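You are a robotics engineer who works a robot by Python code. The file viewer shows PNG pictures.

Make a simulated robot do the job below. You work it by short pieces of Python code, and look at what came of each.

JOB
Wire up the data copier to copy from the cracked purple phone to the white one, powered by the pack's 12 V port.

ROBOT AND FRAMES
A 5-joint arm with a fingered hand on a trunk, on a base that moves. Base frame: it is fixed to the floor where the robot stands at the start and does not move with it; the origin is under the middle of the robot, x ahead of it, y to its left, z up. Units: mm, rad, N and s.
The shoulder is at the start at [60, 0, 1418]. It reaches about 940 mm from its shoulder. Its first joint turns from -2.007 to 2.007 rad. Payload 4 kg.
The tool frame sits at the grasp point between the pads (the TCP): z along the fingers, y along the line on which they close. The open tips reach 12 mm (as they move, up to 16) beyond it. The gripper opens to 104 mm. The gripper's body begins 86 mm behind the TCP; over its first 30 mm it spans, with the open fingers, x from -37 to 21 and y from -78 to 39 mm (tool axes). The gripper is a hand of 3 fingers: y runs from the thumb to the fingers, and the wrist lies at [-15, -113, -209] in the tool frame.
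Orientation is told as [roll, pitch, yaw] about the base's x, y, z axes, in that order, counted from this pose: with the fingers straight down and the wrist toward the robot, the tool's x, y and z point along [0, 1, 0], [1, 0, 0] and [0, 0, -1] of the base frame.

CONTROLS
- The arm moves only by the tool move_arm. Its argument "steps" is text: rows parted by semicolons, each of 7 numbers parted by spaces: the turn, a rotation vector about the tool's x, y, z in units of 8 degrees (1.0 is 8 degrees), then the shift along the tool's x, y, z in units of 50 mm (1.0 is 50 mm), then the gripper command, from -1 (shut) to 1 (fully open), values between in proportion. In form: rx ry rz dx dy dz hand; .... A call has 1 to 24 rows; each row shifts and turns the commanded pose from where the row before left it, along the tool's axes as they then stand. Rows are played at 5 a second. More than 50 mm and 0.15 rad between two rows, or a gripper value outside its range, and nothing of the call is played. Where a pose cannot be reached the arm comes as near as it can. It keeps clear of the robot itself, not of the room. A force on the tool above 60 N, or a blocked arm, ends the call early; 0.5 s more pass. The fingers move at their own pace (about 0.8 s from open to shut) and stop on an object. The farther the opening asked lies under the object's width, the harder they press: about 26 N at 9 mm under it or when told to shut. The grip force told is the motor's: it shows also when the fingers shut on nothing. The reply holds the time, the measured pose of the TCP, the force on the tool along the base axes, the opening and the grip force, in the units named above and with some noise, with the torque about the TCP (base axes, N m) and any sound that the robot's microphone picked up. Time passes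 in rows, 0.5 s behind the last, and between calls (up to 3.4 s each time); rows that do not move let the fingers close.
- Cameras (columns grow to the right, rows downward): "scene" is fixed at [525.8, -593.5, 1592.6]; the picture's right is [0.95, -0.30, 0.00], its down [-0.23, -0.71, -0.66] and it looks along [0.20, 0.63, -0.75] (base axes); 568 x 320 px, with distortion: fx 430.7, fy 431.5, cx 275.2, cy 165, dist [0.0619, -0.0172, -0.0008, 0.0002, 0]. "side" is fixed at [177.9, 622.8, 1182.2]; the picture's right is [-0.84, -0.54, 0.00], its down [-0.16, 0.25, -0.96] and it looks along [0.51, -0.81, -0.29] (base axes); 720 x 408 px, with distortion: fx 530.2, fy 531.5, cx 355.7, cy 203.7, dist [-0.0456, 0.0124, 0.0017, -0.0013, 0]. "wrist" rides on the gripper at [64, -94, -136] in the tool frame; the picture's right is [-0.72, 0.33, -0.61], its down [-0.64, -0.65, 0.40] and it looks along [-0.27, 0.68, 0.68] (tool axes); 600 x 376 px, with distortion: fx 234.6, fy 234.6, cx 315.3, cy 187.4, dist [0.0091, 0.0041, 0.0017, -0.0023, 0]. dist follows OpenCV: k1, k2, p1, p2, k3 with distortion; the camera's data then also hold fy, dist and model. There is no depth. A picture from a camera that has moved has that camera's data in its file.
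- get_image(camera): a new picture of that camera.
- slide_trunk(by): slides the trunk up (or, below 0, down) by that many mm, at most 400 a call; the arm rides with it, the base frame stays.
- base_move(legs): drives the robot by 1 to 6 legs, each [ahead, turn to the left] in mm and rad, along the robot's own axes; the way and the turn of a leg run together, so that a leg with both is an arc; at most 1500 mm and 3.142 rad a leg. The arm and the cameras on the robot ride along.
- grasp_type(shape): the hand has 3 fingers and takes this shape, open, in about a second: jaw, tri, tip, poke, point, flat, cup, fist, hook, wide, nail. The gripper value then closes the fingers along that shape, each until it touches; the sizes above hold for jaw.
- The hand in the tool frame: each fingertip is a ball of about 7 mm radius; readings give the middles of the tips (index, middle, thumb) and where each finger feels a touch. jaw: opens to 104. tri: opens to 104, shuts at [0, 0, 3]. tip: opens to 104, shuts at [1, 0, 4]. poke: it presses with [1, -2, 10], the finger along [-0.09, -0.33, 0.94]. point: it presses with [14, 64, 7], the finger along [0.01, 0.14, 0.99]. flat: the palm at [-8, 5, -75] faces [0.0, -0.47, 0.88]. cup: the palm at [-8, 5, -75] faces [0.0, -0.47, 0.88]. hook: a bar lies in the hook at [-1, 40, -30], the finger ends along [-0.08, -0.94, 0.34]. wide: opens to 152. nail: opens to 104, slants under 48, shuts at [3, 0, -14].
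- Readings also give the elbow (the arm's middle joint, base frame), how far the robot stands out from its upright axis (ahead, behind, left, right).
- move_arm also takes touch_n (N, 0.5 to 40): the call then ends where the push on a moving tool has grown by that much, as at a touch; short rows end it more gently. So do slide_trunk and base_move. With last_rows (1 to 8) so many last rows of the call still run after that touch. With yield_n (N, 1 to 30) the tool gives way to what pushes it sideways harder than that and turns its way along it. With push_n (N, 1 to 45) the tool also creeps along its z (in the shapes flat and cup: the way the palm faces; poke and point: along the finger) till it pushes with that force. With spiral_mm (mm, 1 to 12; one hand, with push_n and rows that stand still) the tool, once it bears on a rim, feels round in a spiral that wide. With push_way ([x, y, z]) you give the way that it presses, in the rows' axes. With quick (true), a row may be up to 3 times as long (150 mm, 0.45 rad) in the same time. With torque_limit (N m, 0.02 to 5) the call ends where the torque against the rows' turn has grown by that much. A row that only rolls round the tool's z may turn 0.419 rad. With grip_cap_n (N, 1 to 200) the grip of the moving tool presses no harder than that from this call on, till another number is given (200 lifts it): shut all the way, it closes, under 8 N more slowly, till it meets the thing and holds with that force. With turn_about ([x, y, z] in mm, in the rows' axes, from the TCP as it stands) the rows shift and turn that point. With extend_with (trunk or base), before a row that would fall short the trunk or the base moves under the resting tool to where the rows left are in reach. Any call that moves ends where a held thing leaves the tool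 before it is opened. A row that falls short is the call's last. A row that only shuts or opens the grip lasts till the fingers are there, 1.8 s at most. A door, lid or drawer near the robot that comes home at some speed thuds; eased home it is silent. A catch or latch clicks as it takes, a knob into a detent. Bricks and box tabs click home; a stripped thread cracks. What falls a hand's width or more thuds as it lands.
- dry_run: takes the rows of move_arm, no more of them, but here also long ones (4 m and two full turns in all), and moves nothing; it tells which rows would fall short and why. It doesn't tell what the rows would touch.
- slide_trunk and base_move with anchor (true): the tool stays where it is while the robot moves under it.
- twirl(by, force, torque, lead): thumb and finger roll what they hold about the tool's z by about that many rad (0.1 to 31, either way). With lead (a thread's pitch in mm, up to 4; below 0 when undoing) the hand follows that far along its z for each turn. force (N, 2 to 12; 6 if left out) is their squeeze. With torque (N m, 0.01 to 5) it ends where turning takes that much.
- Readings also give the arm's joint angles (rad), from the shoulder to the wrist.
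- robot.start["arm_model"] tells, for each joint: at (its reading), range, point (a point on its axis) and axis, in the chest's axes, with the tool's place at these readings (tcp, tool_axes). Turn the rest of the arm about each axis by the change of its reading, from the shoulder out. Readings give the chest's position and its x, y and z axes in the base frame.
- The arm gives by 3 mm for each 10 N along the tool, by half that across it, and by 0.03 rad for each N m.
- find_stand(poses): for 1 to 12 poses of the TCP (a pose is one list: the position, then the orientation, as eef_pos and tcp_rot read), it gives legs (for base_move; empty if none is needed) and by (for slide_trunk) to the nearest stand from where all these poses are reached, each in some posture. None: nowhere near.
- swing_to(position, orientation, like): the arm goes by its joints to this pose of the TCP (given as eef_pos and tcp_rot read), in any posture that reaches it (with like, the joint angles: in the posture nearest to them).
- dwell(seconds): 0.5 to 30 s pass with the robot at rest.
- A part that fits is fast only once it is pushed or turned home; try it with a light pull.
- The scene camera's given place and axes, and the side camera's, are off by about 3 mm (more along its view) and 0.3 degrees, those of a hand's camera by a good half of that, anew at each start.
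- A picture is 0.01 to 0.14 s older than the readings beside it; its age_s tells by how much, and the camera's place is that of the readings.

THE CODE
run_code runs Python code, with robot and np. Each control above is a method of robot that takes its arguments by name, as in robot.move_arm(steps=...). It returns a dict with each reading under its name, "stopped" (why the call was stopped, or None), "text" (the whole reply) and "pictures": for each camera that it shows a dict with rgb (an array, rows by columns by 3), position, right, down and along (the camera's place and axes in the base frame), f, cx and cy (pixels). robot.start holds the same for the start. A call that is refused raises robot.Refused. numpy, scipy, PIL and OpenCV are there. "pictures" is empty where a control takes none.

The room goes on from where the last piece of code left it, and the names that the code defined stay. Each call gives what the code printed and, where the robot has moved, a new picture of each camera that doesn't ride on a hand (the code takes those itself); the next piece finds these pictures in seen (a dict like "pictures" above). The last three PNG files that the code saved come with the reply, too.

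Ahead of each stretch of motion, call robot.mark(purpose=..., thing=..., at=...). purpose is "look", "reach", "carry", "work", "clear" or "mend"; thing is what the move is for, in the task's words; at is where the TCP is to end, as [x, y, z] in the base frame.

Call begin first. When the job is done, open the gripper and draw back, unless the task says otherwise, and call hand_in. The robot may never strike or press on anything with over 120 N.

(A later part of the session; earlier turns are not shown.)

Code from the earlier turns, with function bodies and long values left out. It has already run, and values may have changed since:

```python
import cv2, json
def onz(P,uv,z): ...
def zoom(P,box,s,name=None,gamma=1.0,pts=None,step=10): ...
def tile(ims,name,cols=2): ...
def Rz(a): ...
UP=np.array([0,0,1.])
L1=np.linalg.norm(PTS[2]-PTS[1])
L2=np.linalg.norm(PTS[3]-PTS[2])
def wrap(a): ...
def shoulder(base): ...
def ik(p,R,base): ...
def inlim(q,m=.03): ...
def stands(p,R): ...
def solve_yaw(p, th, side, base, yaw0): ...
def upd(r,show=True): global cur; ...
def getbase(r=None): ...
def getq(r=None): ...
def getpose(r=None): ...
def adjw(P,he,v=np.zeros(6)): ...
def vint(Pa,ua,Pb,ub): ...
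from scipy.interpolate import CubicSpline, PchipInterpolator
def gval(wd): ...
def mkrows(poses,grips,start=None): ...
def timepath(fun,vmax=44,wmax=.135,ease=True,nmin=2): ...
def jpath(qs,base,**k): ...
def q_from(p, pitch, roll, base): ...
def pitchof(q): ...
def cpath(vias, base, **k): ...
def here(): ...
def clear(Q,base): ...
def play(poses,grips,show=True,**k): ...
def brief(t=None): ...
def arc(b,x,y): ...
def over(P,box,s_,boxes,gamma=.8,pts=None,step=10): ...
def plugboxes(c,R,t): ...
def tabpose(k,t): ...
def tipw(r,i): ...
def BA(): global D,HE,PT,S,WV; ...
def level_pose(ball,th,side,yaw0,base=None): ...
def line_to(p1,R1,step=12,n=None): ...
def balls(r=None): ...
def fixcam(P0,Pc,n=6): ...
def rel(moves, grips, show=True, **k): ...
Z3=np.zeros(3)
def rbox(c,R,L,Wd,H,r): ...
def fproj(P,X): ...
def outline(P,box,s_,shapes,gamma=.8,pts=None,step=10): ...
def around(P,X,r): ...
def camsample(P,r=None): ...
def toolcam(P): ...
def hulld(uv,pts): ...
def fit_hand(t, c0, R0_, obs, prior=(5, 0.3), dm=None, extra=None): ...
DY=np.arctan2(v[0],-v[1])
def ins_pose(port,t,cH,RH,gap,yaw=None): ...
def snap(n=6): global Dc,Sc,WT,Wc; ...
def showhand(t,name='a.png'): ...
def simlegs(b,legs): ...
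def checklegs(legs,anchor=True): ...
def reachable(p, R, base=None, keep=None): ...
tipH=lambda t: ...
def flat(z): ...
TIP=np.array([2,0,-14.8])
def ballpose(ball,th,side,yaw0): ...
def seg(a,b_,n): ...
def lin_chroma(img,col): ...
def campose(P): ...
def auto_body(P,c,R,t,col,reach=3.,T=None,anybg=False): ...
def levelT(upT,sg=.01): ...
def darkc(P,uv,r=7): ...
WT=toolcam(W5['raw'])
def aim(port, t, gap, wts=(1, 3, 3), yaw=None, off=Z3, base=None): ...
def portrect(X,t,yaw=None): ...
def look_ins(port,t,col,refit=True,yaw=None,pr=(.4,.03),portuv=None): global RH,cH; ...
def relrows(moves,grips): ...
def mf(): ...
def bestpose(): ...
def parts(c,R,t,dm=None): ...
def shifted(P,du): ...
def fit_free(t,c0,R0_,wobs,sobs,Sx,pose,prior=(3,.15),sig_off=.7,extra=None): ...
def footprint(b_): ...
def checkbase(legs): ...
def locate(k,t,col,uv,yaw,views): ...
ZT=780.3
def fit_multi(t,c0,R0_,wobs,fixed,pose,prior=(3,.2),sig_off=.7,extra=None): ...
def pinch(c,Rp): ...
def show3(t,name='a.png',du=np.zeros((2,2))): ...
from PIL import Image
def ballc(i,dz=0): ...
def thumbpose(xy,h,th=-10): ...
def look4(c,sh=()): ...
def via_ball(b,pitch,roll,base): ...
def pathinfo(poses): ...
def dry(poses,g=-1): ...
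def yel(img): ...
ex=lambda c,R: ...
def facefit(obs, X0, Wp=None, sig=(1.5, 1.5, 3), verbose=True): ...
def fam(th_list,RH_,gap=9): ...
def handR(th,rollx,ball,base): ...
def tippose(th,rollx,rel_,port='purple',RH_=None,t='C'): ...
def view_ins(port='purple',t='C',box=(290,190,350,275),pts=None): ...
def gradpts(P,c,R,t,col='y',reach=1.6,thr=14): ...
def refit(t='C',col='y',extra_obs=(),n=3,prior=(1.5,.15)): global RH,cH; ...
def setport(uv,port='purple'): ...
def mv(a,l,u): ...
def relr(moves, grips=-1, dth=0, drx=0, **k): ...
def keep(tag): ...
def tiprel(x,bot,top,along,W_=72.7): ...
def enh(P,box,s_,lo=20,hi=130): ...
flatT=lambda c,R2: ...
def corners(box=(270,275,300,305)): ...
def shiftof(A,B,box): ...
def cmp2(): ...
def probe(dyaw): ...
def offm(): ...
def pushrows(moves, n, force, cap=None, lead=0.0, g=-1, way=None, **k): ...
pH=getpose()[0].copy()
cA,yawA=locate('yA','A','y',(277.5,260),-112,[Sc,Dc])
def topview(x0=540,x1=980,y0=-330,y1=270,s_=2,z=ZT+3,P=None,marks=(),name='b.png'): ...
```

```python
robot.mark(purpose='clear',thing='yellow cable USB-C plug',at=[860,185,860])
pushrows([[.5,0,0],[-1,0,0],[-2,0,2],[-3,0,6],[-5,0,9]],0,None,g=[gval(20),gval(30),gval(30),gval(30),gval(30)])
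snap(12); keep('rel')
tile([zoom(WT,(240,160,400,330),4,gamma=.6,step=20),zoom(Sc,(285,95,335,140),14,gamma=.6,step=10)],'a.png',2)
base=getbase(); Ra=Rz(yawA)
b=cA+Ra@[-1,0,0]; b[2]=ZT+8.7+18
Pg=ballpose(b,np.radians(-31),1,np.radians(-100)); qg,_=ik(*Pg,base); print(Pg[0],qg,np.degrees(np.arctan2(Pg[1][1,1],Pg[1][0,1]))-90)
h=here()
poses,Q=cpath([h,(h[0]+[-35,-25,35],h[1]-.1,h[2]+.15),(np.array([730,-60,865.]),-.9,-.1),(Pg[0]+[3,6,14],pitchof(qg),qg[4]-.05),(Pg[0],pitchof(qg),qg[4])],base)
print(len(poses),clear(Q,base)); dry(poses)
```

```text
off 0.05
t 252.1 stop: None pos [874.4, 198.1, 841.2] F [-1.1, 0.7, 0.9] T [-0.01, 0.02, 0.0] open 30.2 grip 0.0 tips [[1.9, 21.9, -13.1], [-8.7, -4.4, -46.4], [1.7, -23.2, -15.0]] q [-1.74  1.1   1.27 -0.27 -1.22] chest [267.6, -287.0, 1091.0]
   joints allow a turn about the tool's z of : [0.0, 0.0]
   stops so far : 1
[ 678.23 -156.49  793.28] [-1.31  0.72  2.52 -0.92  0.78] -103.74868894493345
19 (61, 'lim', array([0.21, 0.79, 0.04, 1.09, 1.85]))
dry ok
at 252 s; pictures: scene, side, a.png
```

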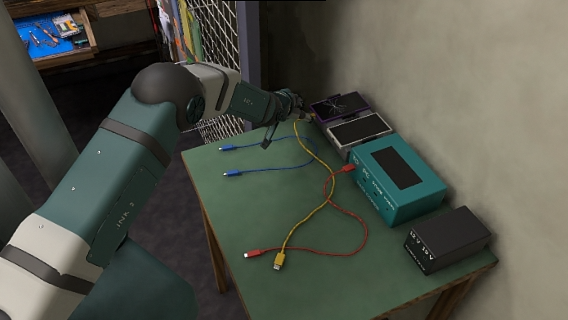

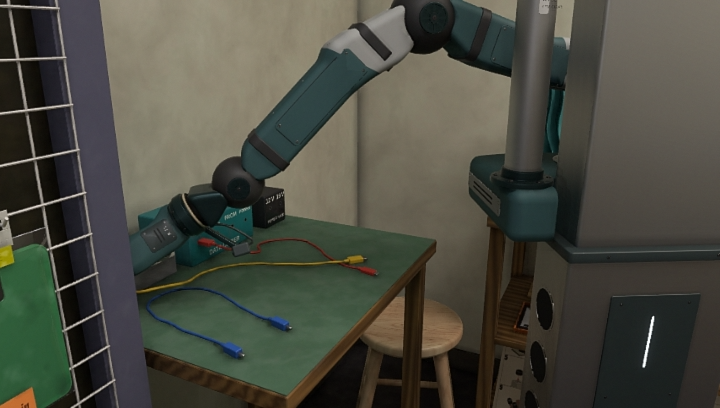

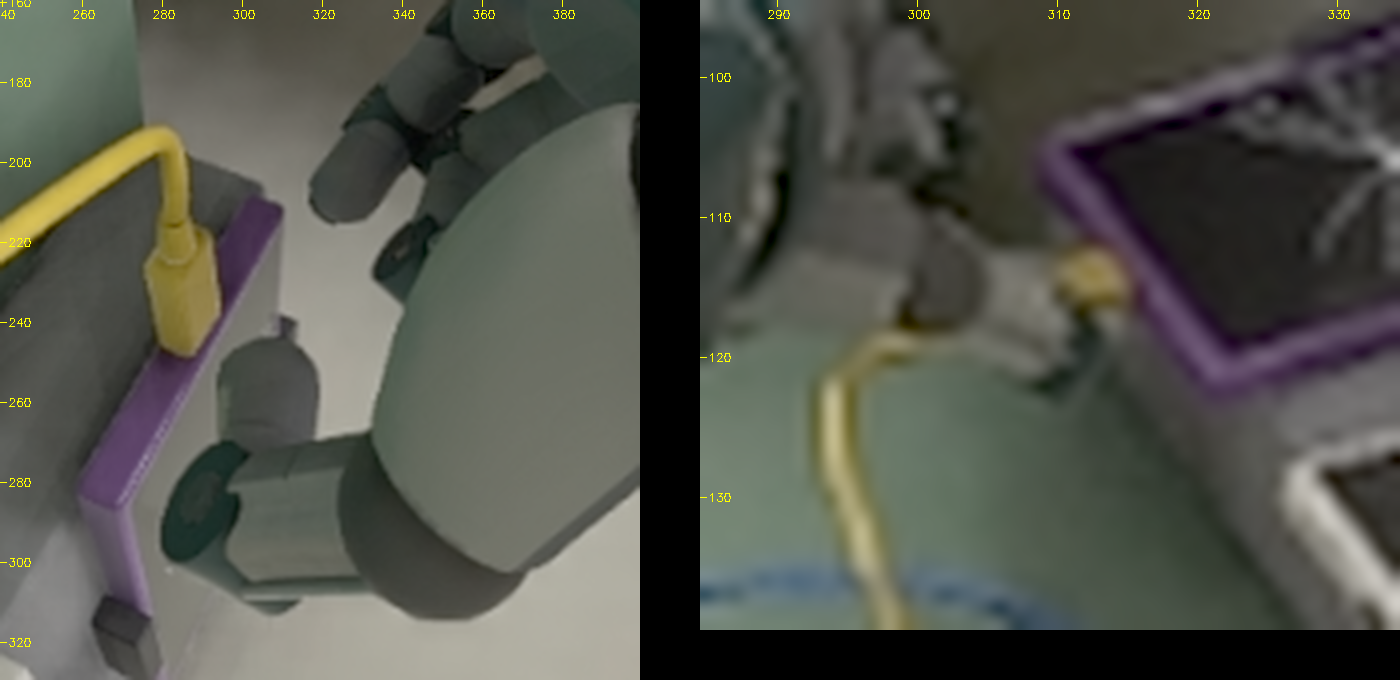

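```python
print(shoulder(base),L1,L2,cur['trunk travel left (down, up)'])
Pg=ballpose(b,np.radians(-28),1,np.radians(-100)); qg,_=ik(*Pg,base); print(qg,ik(Pg[0]-[0,0,20],Pg[1],base)[0],np.degrees(np.arctan2(Pg[1][1,1],Pg[1][0,1]))-90)
poses,Q=cpath([h,(h[0]+[-35,-25,35],h[1]-.1,h[2]+.15),(np.array([730,-60,865.]),-.9,-.1),(Pg[0]+[3,6,14],pitchof(qg),qg[4]-.05),(Pg[0],pitchof(qg),qg[4])],base)
if dry(poses+[(Pg[0]-[0,0,20],Pg[1])]):
    robot.mark(purpose='reach',thing='yellow cable USB-A plug',at=(Pg[0]-[0,0,18]).round().tolist())
    play(poses+[poses[-1]],gval(33))
    snap(10); cA,yawA=locate('yA','A','y',(278.8,258),-125,[Sc,Dc,Wc]); Ra=Rz(yawA)
    dz=ZT+8.7-balls()[2]; print(Ra.T@(tipw(cur,2)-cA),Ra.T@(tipw(cur,0)-cA))
    def hub(i):
        p,R=getpose(); f=np.array(cur['fingertips'][i]); y0,y1=(f[1]+7,f[1]-28) if i==2 else (f[1]-7,f[1]+21)
        return np.array([p+R@[f[0]+a,y,f[2]]+[0,0,dz] for a in(-8,8) for y in(y0,y1)])
    sh=list(parts(cA,Ra,'A'))+[hub(0),hub(2)]
    tile([outline(Wc,around(Wc,cA,75),4,sh),outline(Sc,around(Sc,cA,37),8,sh)],'b.png',2)
```

```text
[ 302.36 -335.9  1091.1 ] 341.42537984162806 356.6165167234967 [-605.0, 385.0]
[-1.31  0.7   2.51 -0.86  0.72] [-1.31  0.78  2.49 -0.91  0.72] -101.2559904588065
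dry ok
t 256.5 stop: None pos [678.7, -157.0, 794.9] F [-0.3, -0.1, 0.0] T [0.02, 0.0, -0.01] open 33.8 grip 0.0 tips [[2.5, 24.7, -13.9], [-8.7, -4.4, -46.4], [2.3, -25.3, -15.5]] q [-1.31  0.7   2.51 -0.86  0.72] chest [267.6, -287.1, 1091.0]
   joints allow a turn about the tool's z of : [0.0, 0.0]
   stops so far : 1
   err [0.86 0.14 1.91] [-0.19 -0.14  0.2 ]
fit [-0.32 -1.39  0.14] [ 0.03  0.01 -1.15] sd [0.14 0.11 0.14] [0.17 0.17 0.7 ] rms 0.54
fit [-0.05  0.01 -0.02] [ 0.   -0.01  0.08] sd [0.14 0.12 0.14] [0.17 0.17 0.67] rms 0.56
fit [ 0. -0. -0.] [-0.  0. -0.] sd [0.14 0.12 0.14] [0.17 0.17 0.67] rms 0.56
yA [ 674.96 -163.08  784.53] -126.06960230681419 [12, 44]
[  8.31 -21.32  25.08] [-13.67  23.6   23.91]
at 257 s; pictures: scene, side, a.png, b.png
```

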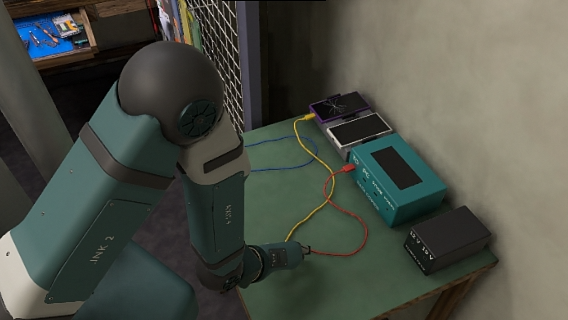

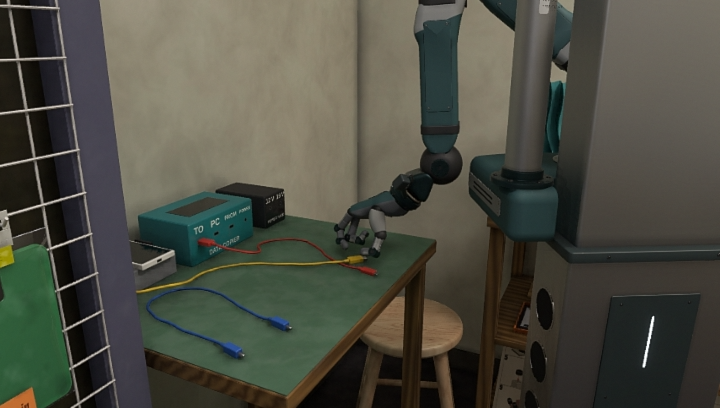

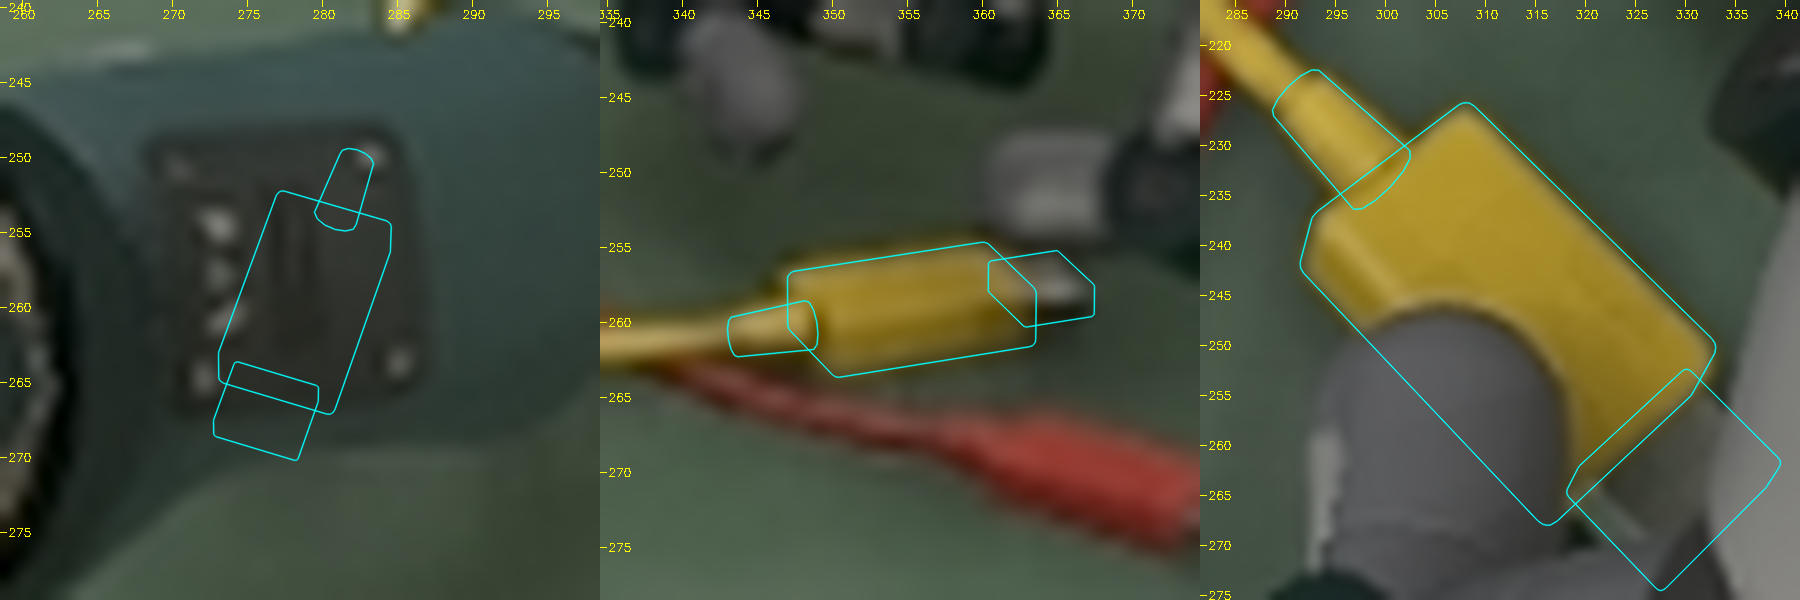

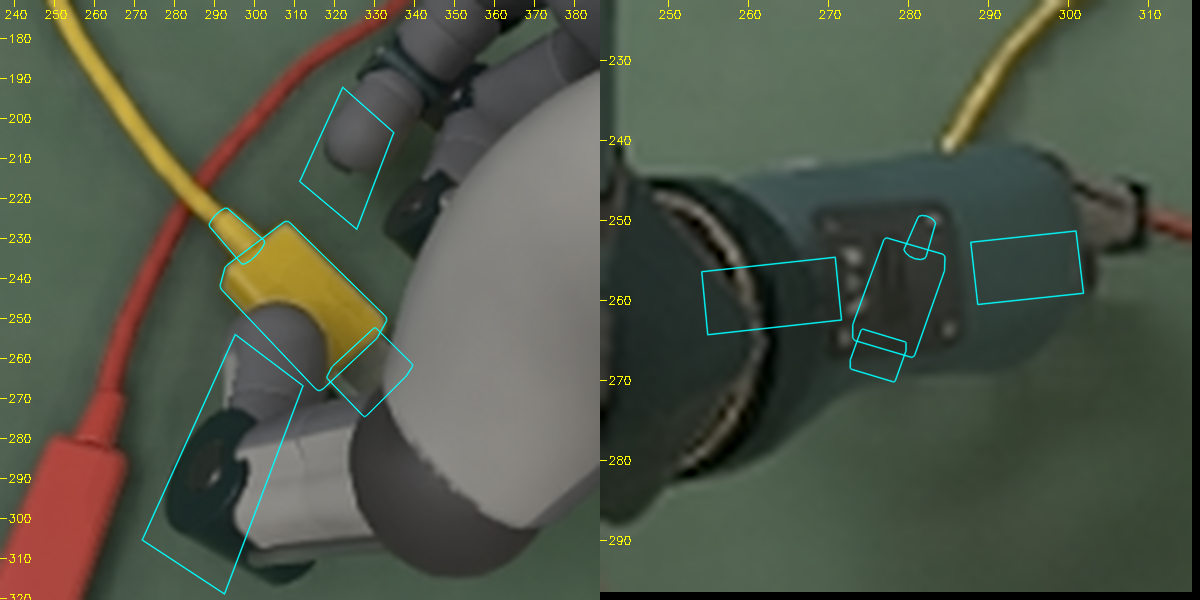

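```python
d3=Ra@[3.2,-1,0]; p,R=getpose(); dz=ZT+8.7+2.5-balls()[2]
ps=[reachable(p+d3*f+[0,0,dz*g],R,keep=TIP)[:2] for f,g in [(.7,.35),(1,.7),(1,1)]]
play(ps,gval(33),show=False)
rel([Z3]*4,gval(33),push_n=3,push_way=-UP)
rel([Z3]*7,-1,push_n=3,push_way=-UP,grip_cap_n=7)
snap(10); print(balls()); look4(balls())
```

```text
t 258.5 stop: None pos [675.8, -159.0, 773.6] F [1.1, -0.6, 4.1] T [0.0, 0.04, 0.02] open 33.9 grip 0.1 tips [[2.5, 24.7, -13.9], [-8.7, -4.4, -46.4], [2.3, -25.3, -15.5]] q [-1.31  0.78  2.49 -0.91  0.72] chest [267.3, -287.2, 1091.1]
   mean force : [-0.11, -0.56, 1.65]
   touch : [[-2.8, 18.3, -7.8], None, [-1.8, -27.3, -7.7]]
   joints allow a turn about the tool's z of : [0.0, 0.0]
   stops so far : 1
t 260.4 stop: None pos [675.6, -159.3, 773.8] F [-0.5, -1.7, 3.1] T [-0.04, 0.03, -0.02] open 12.6 grip 6.9 tips [[3.0, 9.7, -13.0], [-8.4, -4.0, -51.7], [2.5, -18.7, -15.2]] q [-1.31  0.78  2.49 -0.91  0.72] chest [265.8, -286.9, 1092.1]
   mean force : [-0.32, 0.01, 2.92]
   touch : [[4.6, 5.8, -9.3], None, [-0.1, -13.6, -11.1]]
   joints allow a turn about the tool's z of : [0.0, 0.0]
   stops so far : 1
[ 670.34 -162.48  787.54]
at 260 s; pictures: scene, side, a.png
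```

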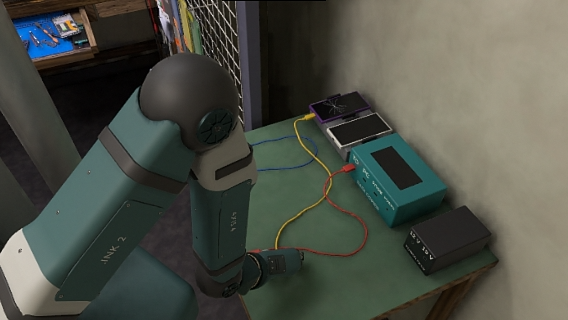

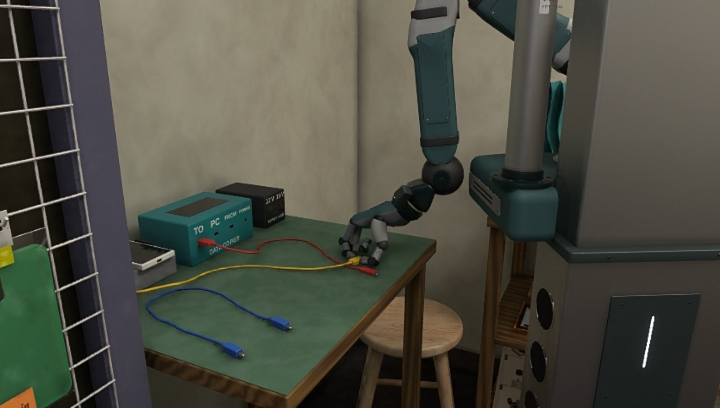

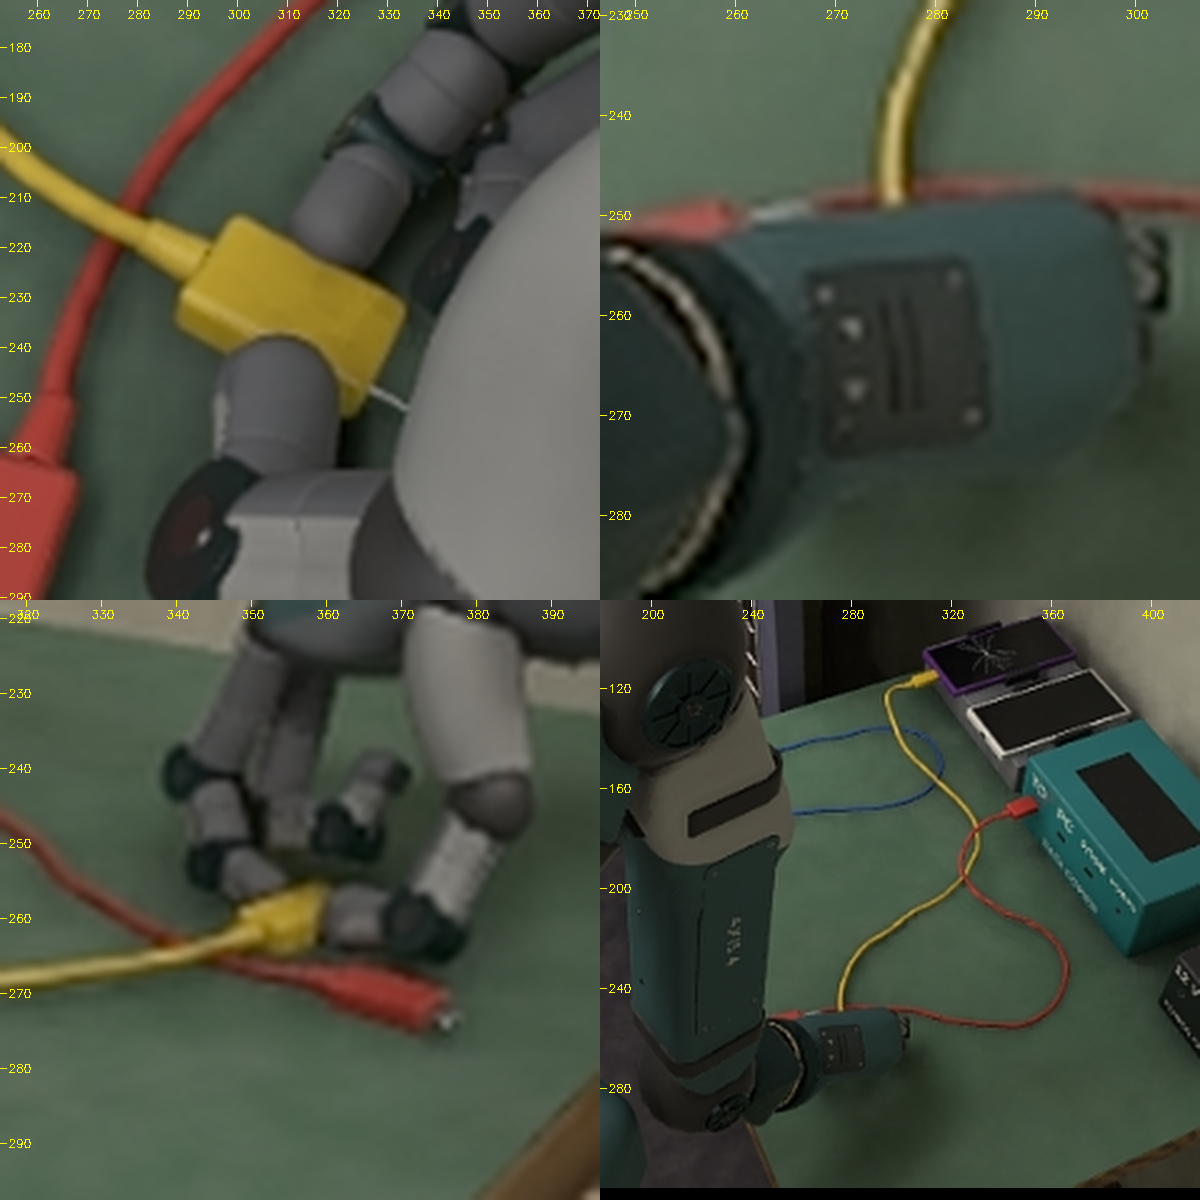

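```python
base=getbase(); p,R=getpose(); b0=p+R@TIP
keyp=np.array([[b0[0],b0[1],b0[2]-ZT,-28],[b0[0]+1,b0[1],b0[2]-ZT+7,-27],[690,-160,24,-18],[730,-148,26,-2],[768,-133,20,12],[788,-126,14,26],[796,-123,12,38],[800,-122,11,48]])
u=np.r_[0,np.cumsum(np.linalg.norm(np.diff(keyp[:,:3],axis=0),axis=1)/18+np.abs(np.diff(keyp[:,3]))/7)]; sp=PchipInterpolator(u/u[-1],keyp)
def fA(t):
    v=sp(t); th=np.radians(v[3]); return ballpose([v[0],v[1],ZT+v[2]],th,1,np.radians(23)-np.arctan2(.753,np.sin(th)))
poses=[fA(t) for t in np.r_[.012,np.linspace(.035,1,19)]]
print([round(np.degrees(np.arctan2(R[1,1],R[0,1]))-90) for p,R in poses])
if dry(poses):
    robot.mark(purpose='carry',thing='yellow cable USB-A plug',at=poses[-1][0].round().tolist())
    play(poses,-1)
    snap(10); print(balls()); look4(balls()); topview()
```

```text
[-101, -100, -97, -92, -88, -84, -79, -75, -70, -65, -61, -57, -52, -47, -42, -37, -32, -28, -24, -21]
dry ok
t 264.8 stop: None pos [811.1, -126.0, 782.5] F [-0.8, 0.2, 0.2] T [-0.03, 0.02, -0.01] open 13.9 grip 2.4 tips [[2.6, 9.8, -14.3], [-8.1, -3.1, -54.7], [3.0, -19.0, -16.7]] q [-1.39  0.87  2.13 -0.87 -1.07] chest [266.3, -286.7, 1092.1]
   touch : [[2.1, 4.1, -11.7], None, [1.2, -13.3, -11.8]]
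   joints allow a turn about the tool's z of : [0.0, 0.0]
   stops so far : 1
   err [-0.45  0.35 -0.38] [-0.13  0.15  0.01]
[ 796.97 -125.57  790.83]
at 265 s; pictures: scene, side, a.png, b.png
```

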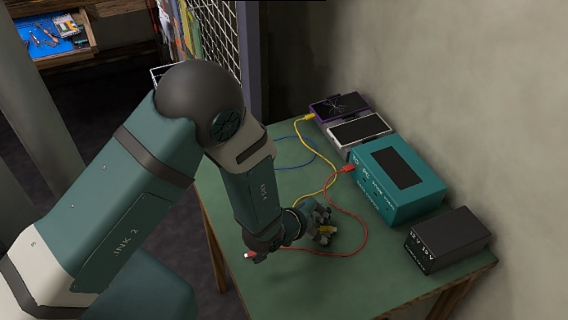

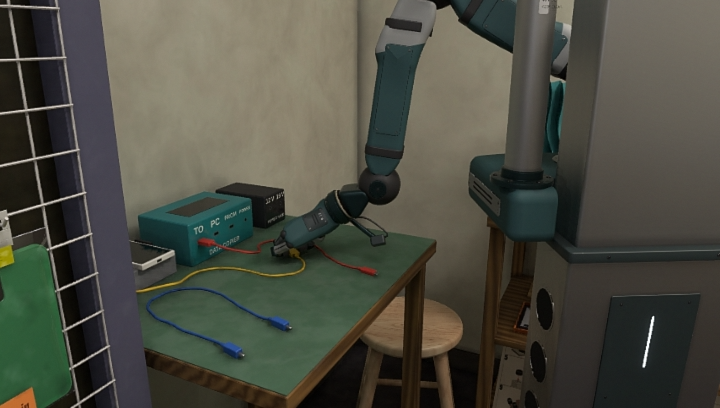

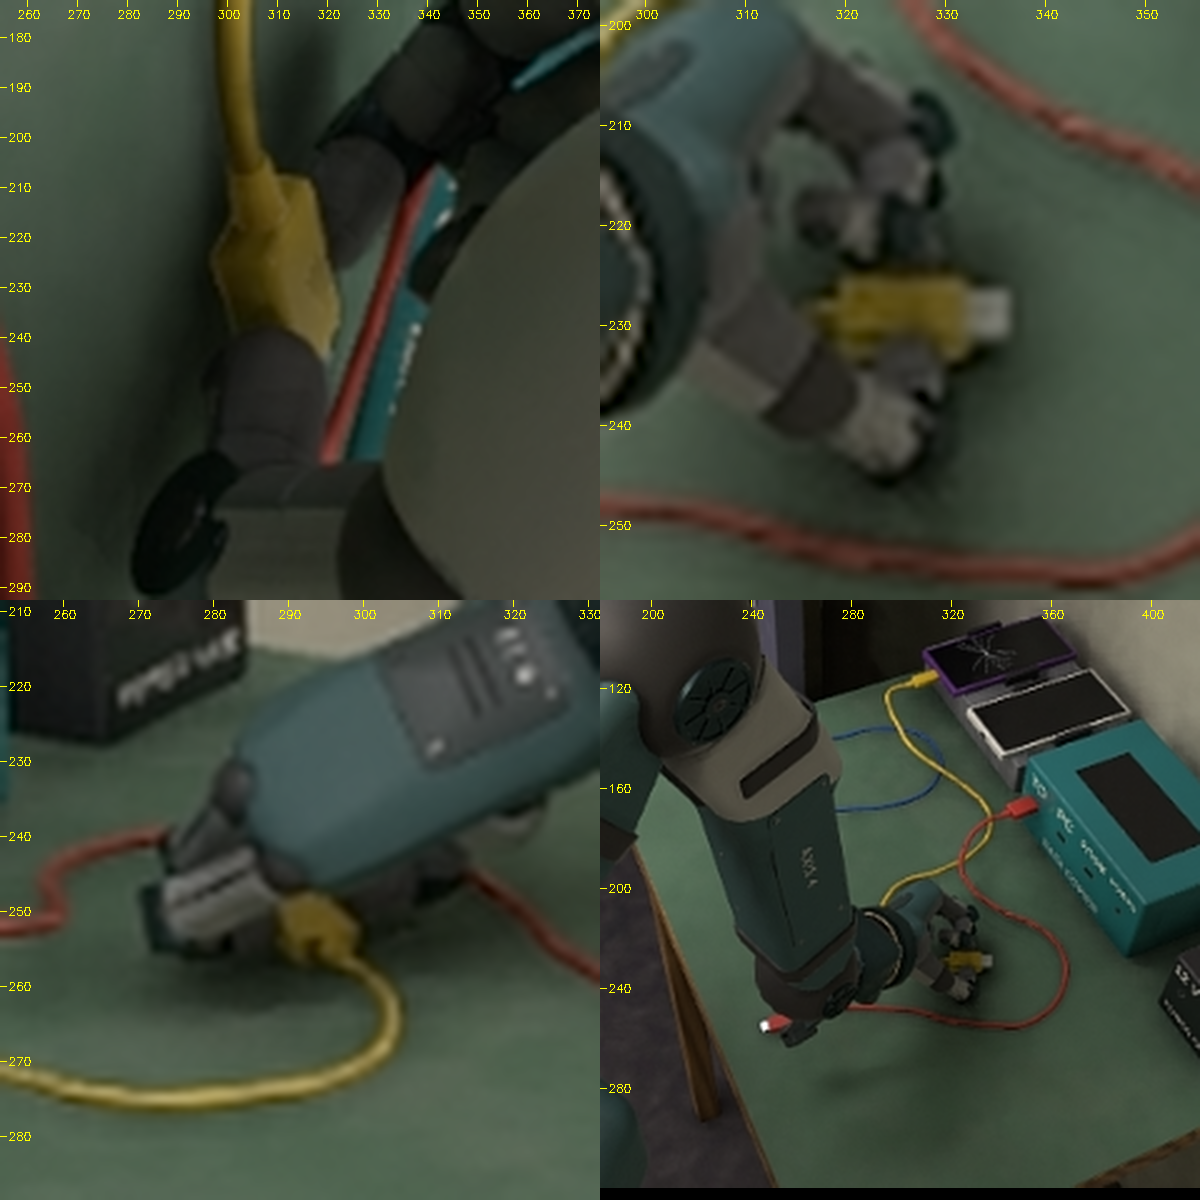

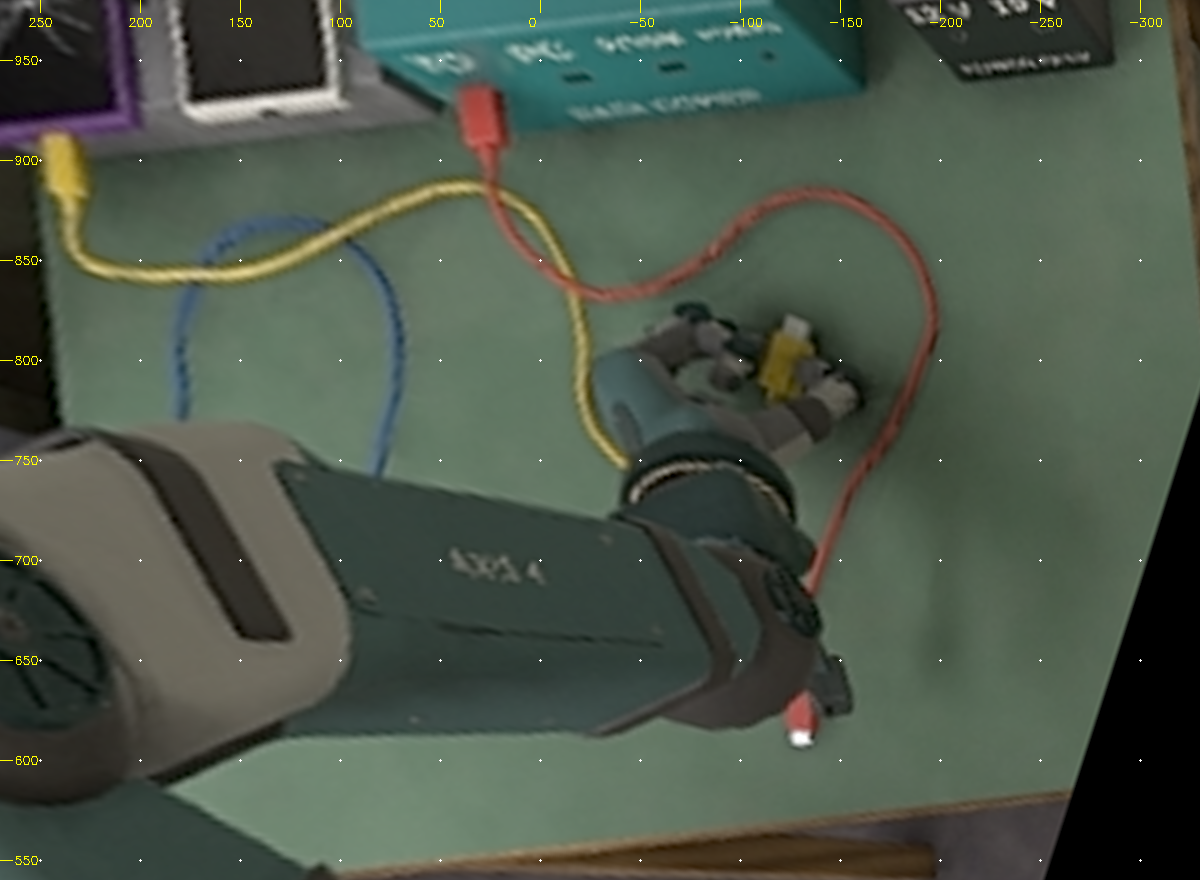

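```python
ps=[ballpose([x,y,ZT+hh],np.radians(th),1,-.3) for x,y,hh,th in [(798,-118,11,50),(795,-111,10.8,53),(792,-106,10.2,55),(791,-104,9.6,56)]]
play(ps,-1,show=False)
robot.mark(purpose='clear',thing='yellow cable USB-A plug',at=[760,-110,900])
P0=ps[-1]
up=[P0,P0]+[reachable(P0[0]+[dx,0,dz],P0[1],keep=TIP)[:2] for dx,dz in [(0,6),(-2,18),(-6,38)]]
play(up,[gval(24),gval(29),gval(29),gval(29),gval(29)])
snap(10); look4(balls()-[0,0,38]); topview()
```

```text
t 267.8 stop: None pos [798.3, -108.6, 821.4] F [0.5, -0.1, 0.4] T [0.01, -0.01, -0.02] open 30.3 grip 0.0 tips [[2.2, 21.7, -13.8], [-8.3, -2.7, -46.5], [2.4, -22.5, -15.3]] q [-1.43  0.81  2.23 -1.   -1.19] chest [267.3, -286.5, 1092.2]
   joints allow a turn about the tool's z of : [0.0, 0.0]
   stops so far : 1
   err [ 0.35 -1.19  0.12] [ 0.   -0.21  0.15]
at 269 s; pictures: scene, side, a.png, b.png
```

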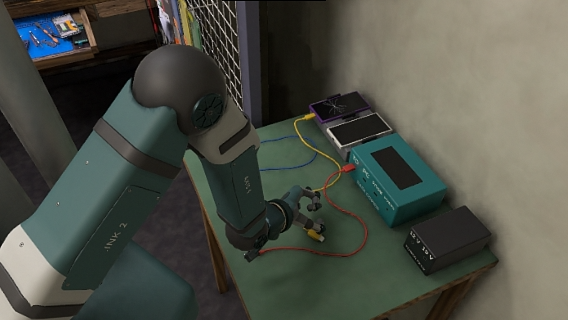

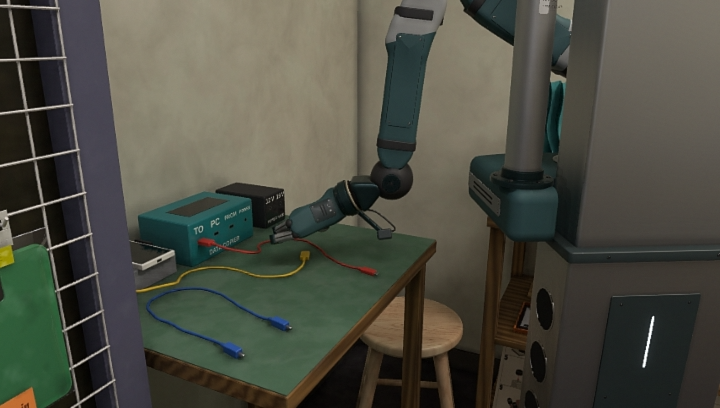

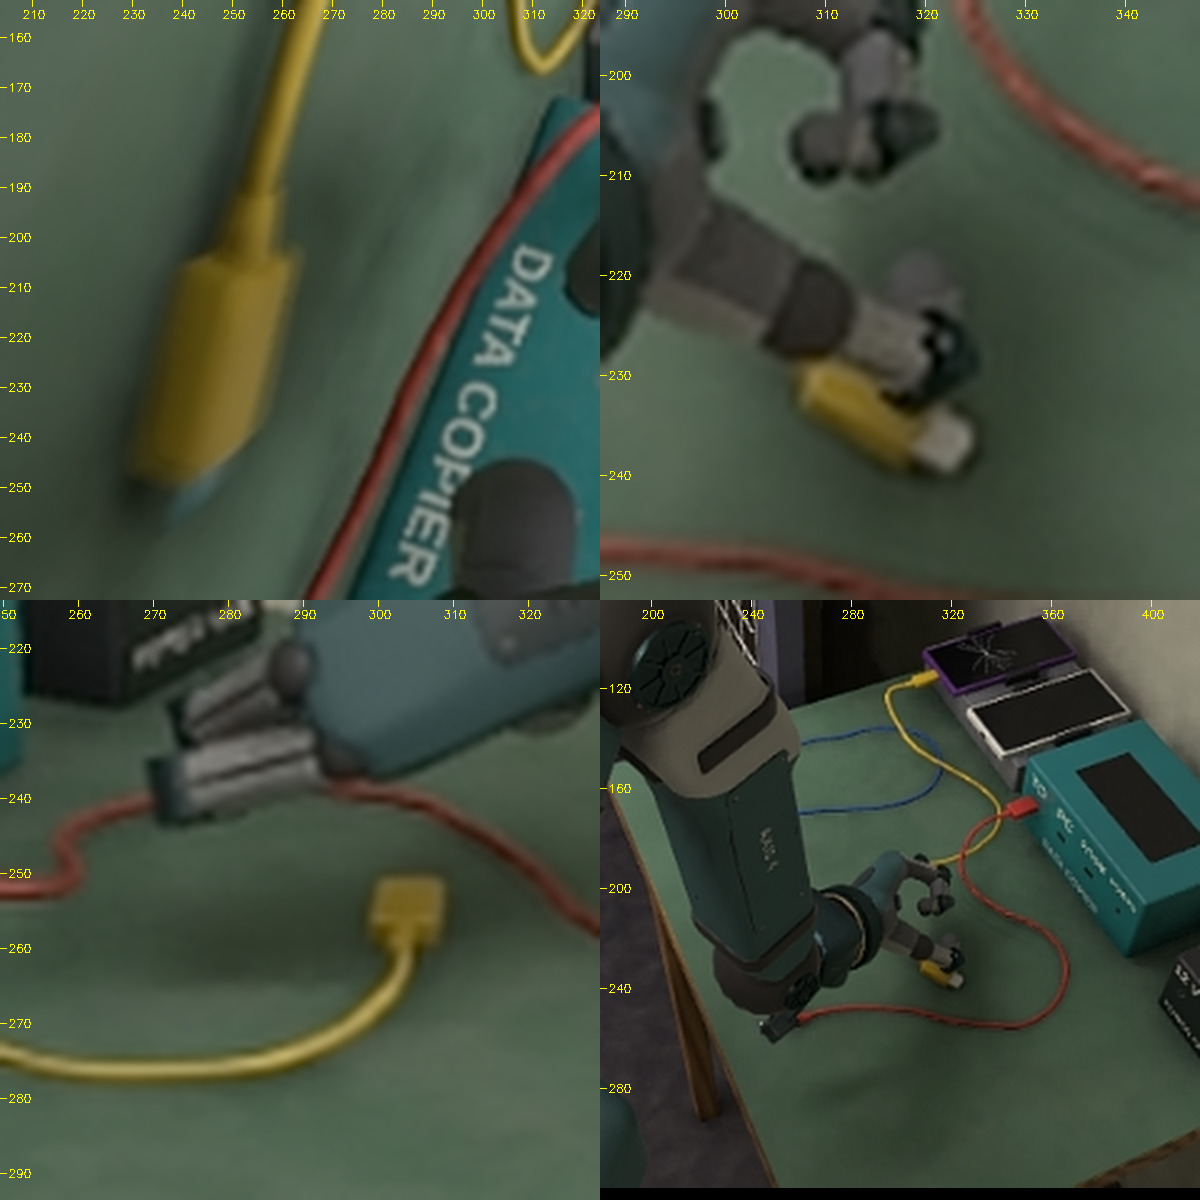

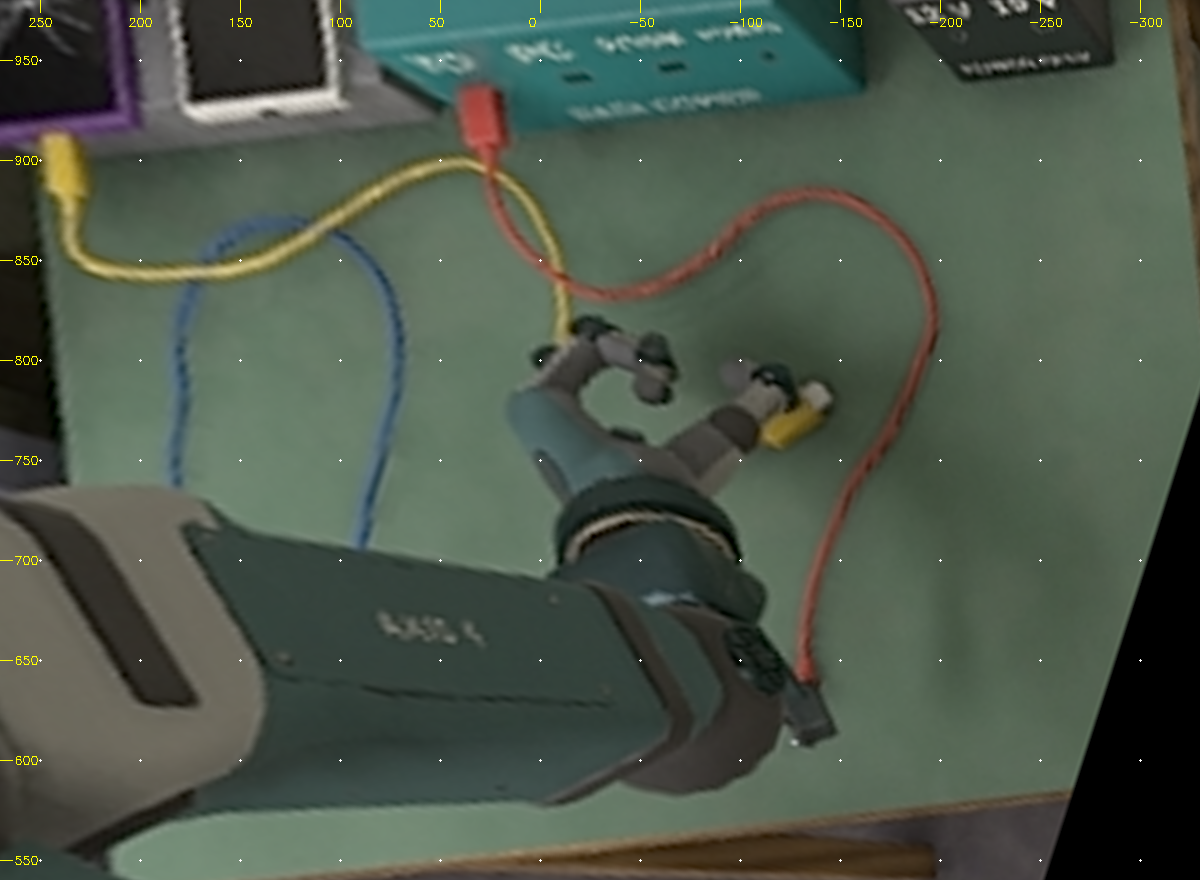

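```python
cA,yawA=locate('yA','A','y',(313.5,233),-52,[Sc,Dc,Wc]); Ra=Rz(yawA)
for uv in [(296,247.5),(305,248.5),(312,250),(320,252)]: print(onz(Sc,uv,ZT+2).round())
base=getbase()
b=cA+Ra@[-2,1,0]; b[2]=ZT+8.7+12
Pg=ballpose(b,np.radians(-8),1,np.radians(-75)); qg,_=ik(*Pg,base); print(Pg[0],qg,np.degrees(np.arctan2(Pg[1][1,1],Pg[1][0,1]))-90)
print([(Pg[0]+Pg[1]@[2+a,-22-20,-15]).round() for a in(-8,0,8)])
```

```text
fit [1.66 1.33 0.13] [ 0.02 -0.04 -8.  ] sd [0.28 0.23 0.14] [0.17 0.17 1.47] rms 0.79
fit [-0.05  0.65  0.2 ] [ 0.04 -0.04 -1.51] sd [0.27 0.21 0.13] [0.17 0.17 1.43] rms 1.07
fit [0.02 0.21 0.04] [ 0.03 -0.02  0.03] sd [0.27 0.2  0.13] [0.17 0.17 1.37] rms 1.23
yA [ 768.43 -124.61  784.76] -61.49140448237674 [14, 19, 11]
[ 720. -146.  782.]
[ 737. -154.  782.]
[ 750. -162.  782.]
[ 765. -172.  782.]
[ 768.33 -122.3   786.07] [-1.34  0.73  2.12 -0.37  0.23] -78.44627848050271
[array([ 729., -139.,  800.]), array([ 727., -131.,  801.]), array([ 726., -123.,  802.])]
at 269 s; pictures: a.png
```

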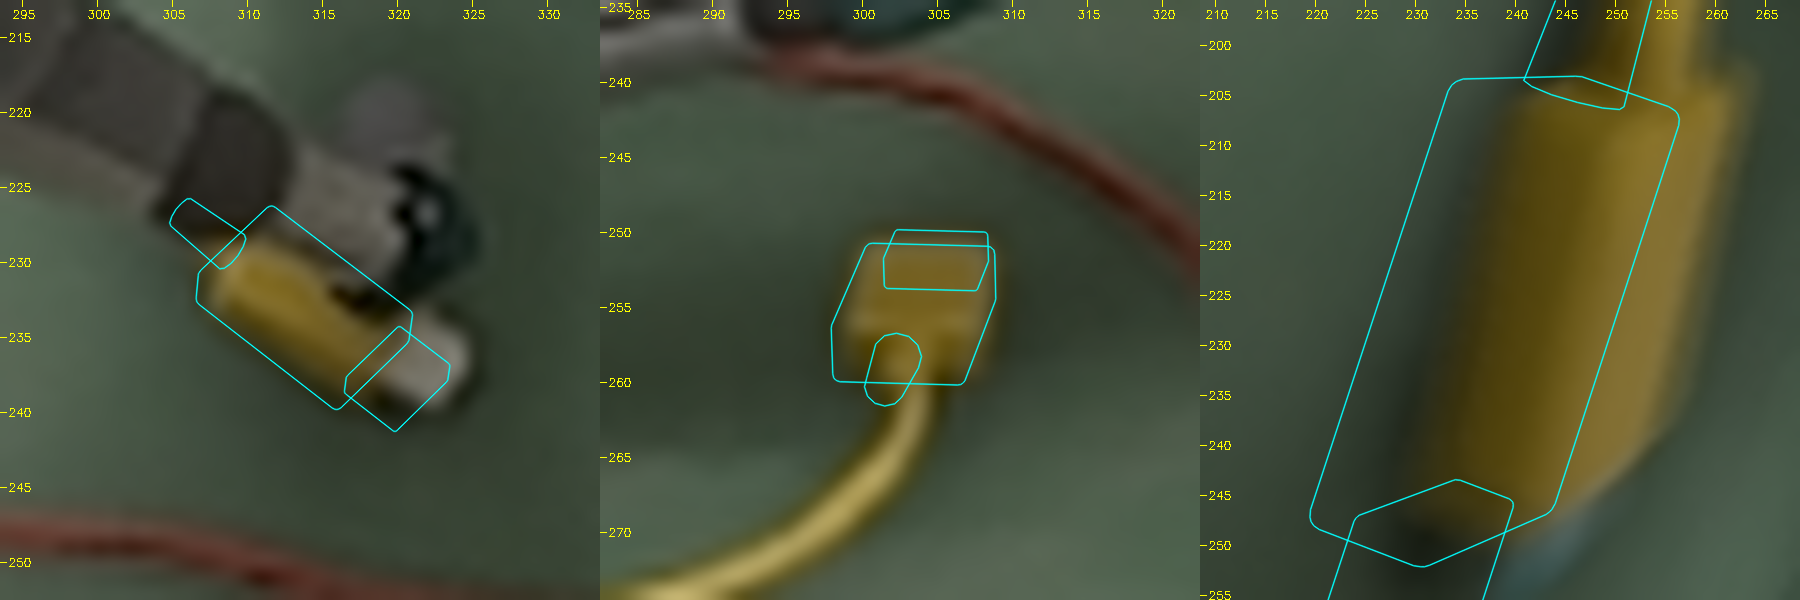

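```python
h=here()
poses,Q=cpath([h,((h[0]+Pg[0])/2+[0,0,8],(h[1]+pitchof(qg))/2-.05,(h[2]+qg[4])/2),(Pg[0],pitchof(qg),qg[4])],base)
if dry(poses):
    robot.mark(purpose='mend',thing='yellow cable USB-A plug',at=(Pg[0]-[0,0,12]).round().tolist())
    play(poses+[poses[-1]],gval(30))
    snap(10); cA,yawA=locate('yA','A','y',(314.3,232.6),-55,[Dc,Wc]); Ra=Rz(yawA)
    dz=ZT+8.7-balls()[2]; print(Ra.T@(tipw(cur,2)-cA),Ra.T@(tipw(cur,0)-cA))
    sh=list(parts(cA,Ra,'A'))+[hub(0),hub(2)]
    tile([outline(Wc,around(Wc,cA,75),4,sh),outline(Sc,around(Sc,cA,37),8,sh)],'b.png',2)
```

```text
dry ok
t 273.6 stop: None pos [765.8, -119.8, 786.9] F [-0.2, -0.7, 0.2] T [-0.02, 0.02, 0.01] open 29.7 grip 0.0 tips [[1.8, 21.7, -12.6], [-8.3, -2.7, -46.5], [2.4, -22.5, -15.3]] q [-1.34  0.73  2.12 -0.36  0.24] chest [267.1, -286.6, 1092.2]
   joints allow a turn about the tool's z of : [0.0, 0.0]
   stops so far : 1
   err [-2.53  2.5   0.83] [ 0.33  0.18 -0.21]
fit [0. 0. 0.] [0. 0. 0.] sd [4.   4.   0.15] [ 0.17  0.17 17.19] rms 0.0
fit [0. 0. 0.] [0. 0. 0.] sd [4.   4.   0.15] [ 0.17  0.17 17.19] rms 0.0
fit [0. 0. 0.] [0. 0. 0.] sd [4.   4.   0.15] [ 0.17  0.17 17.19] rms 0.0
yA [ 768.84 -126.39  784.4 ] -55.0 []
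[-16.29 -19.23  18.03] [ 1.63 21.17 15.18]
at 274 s; pictures: scene, side, a.png, b.png
```

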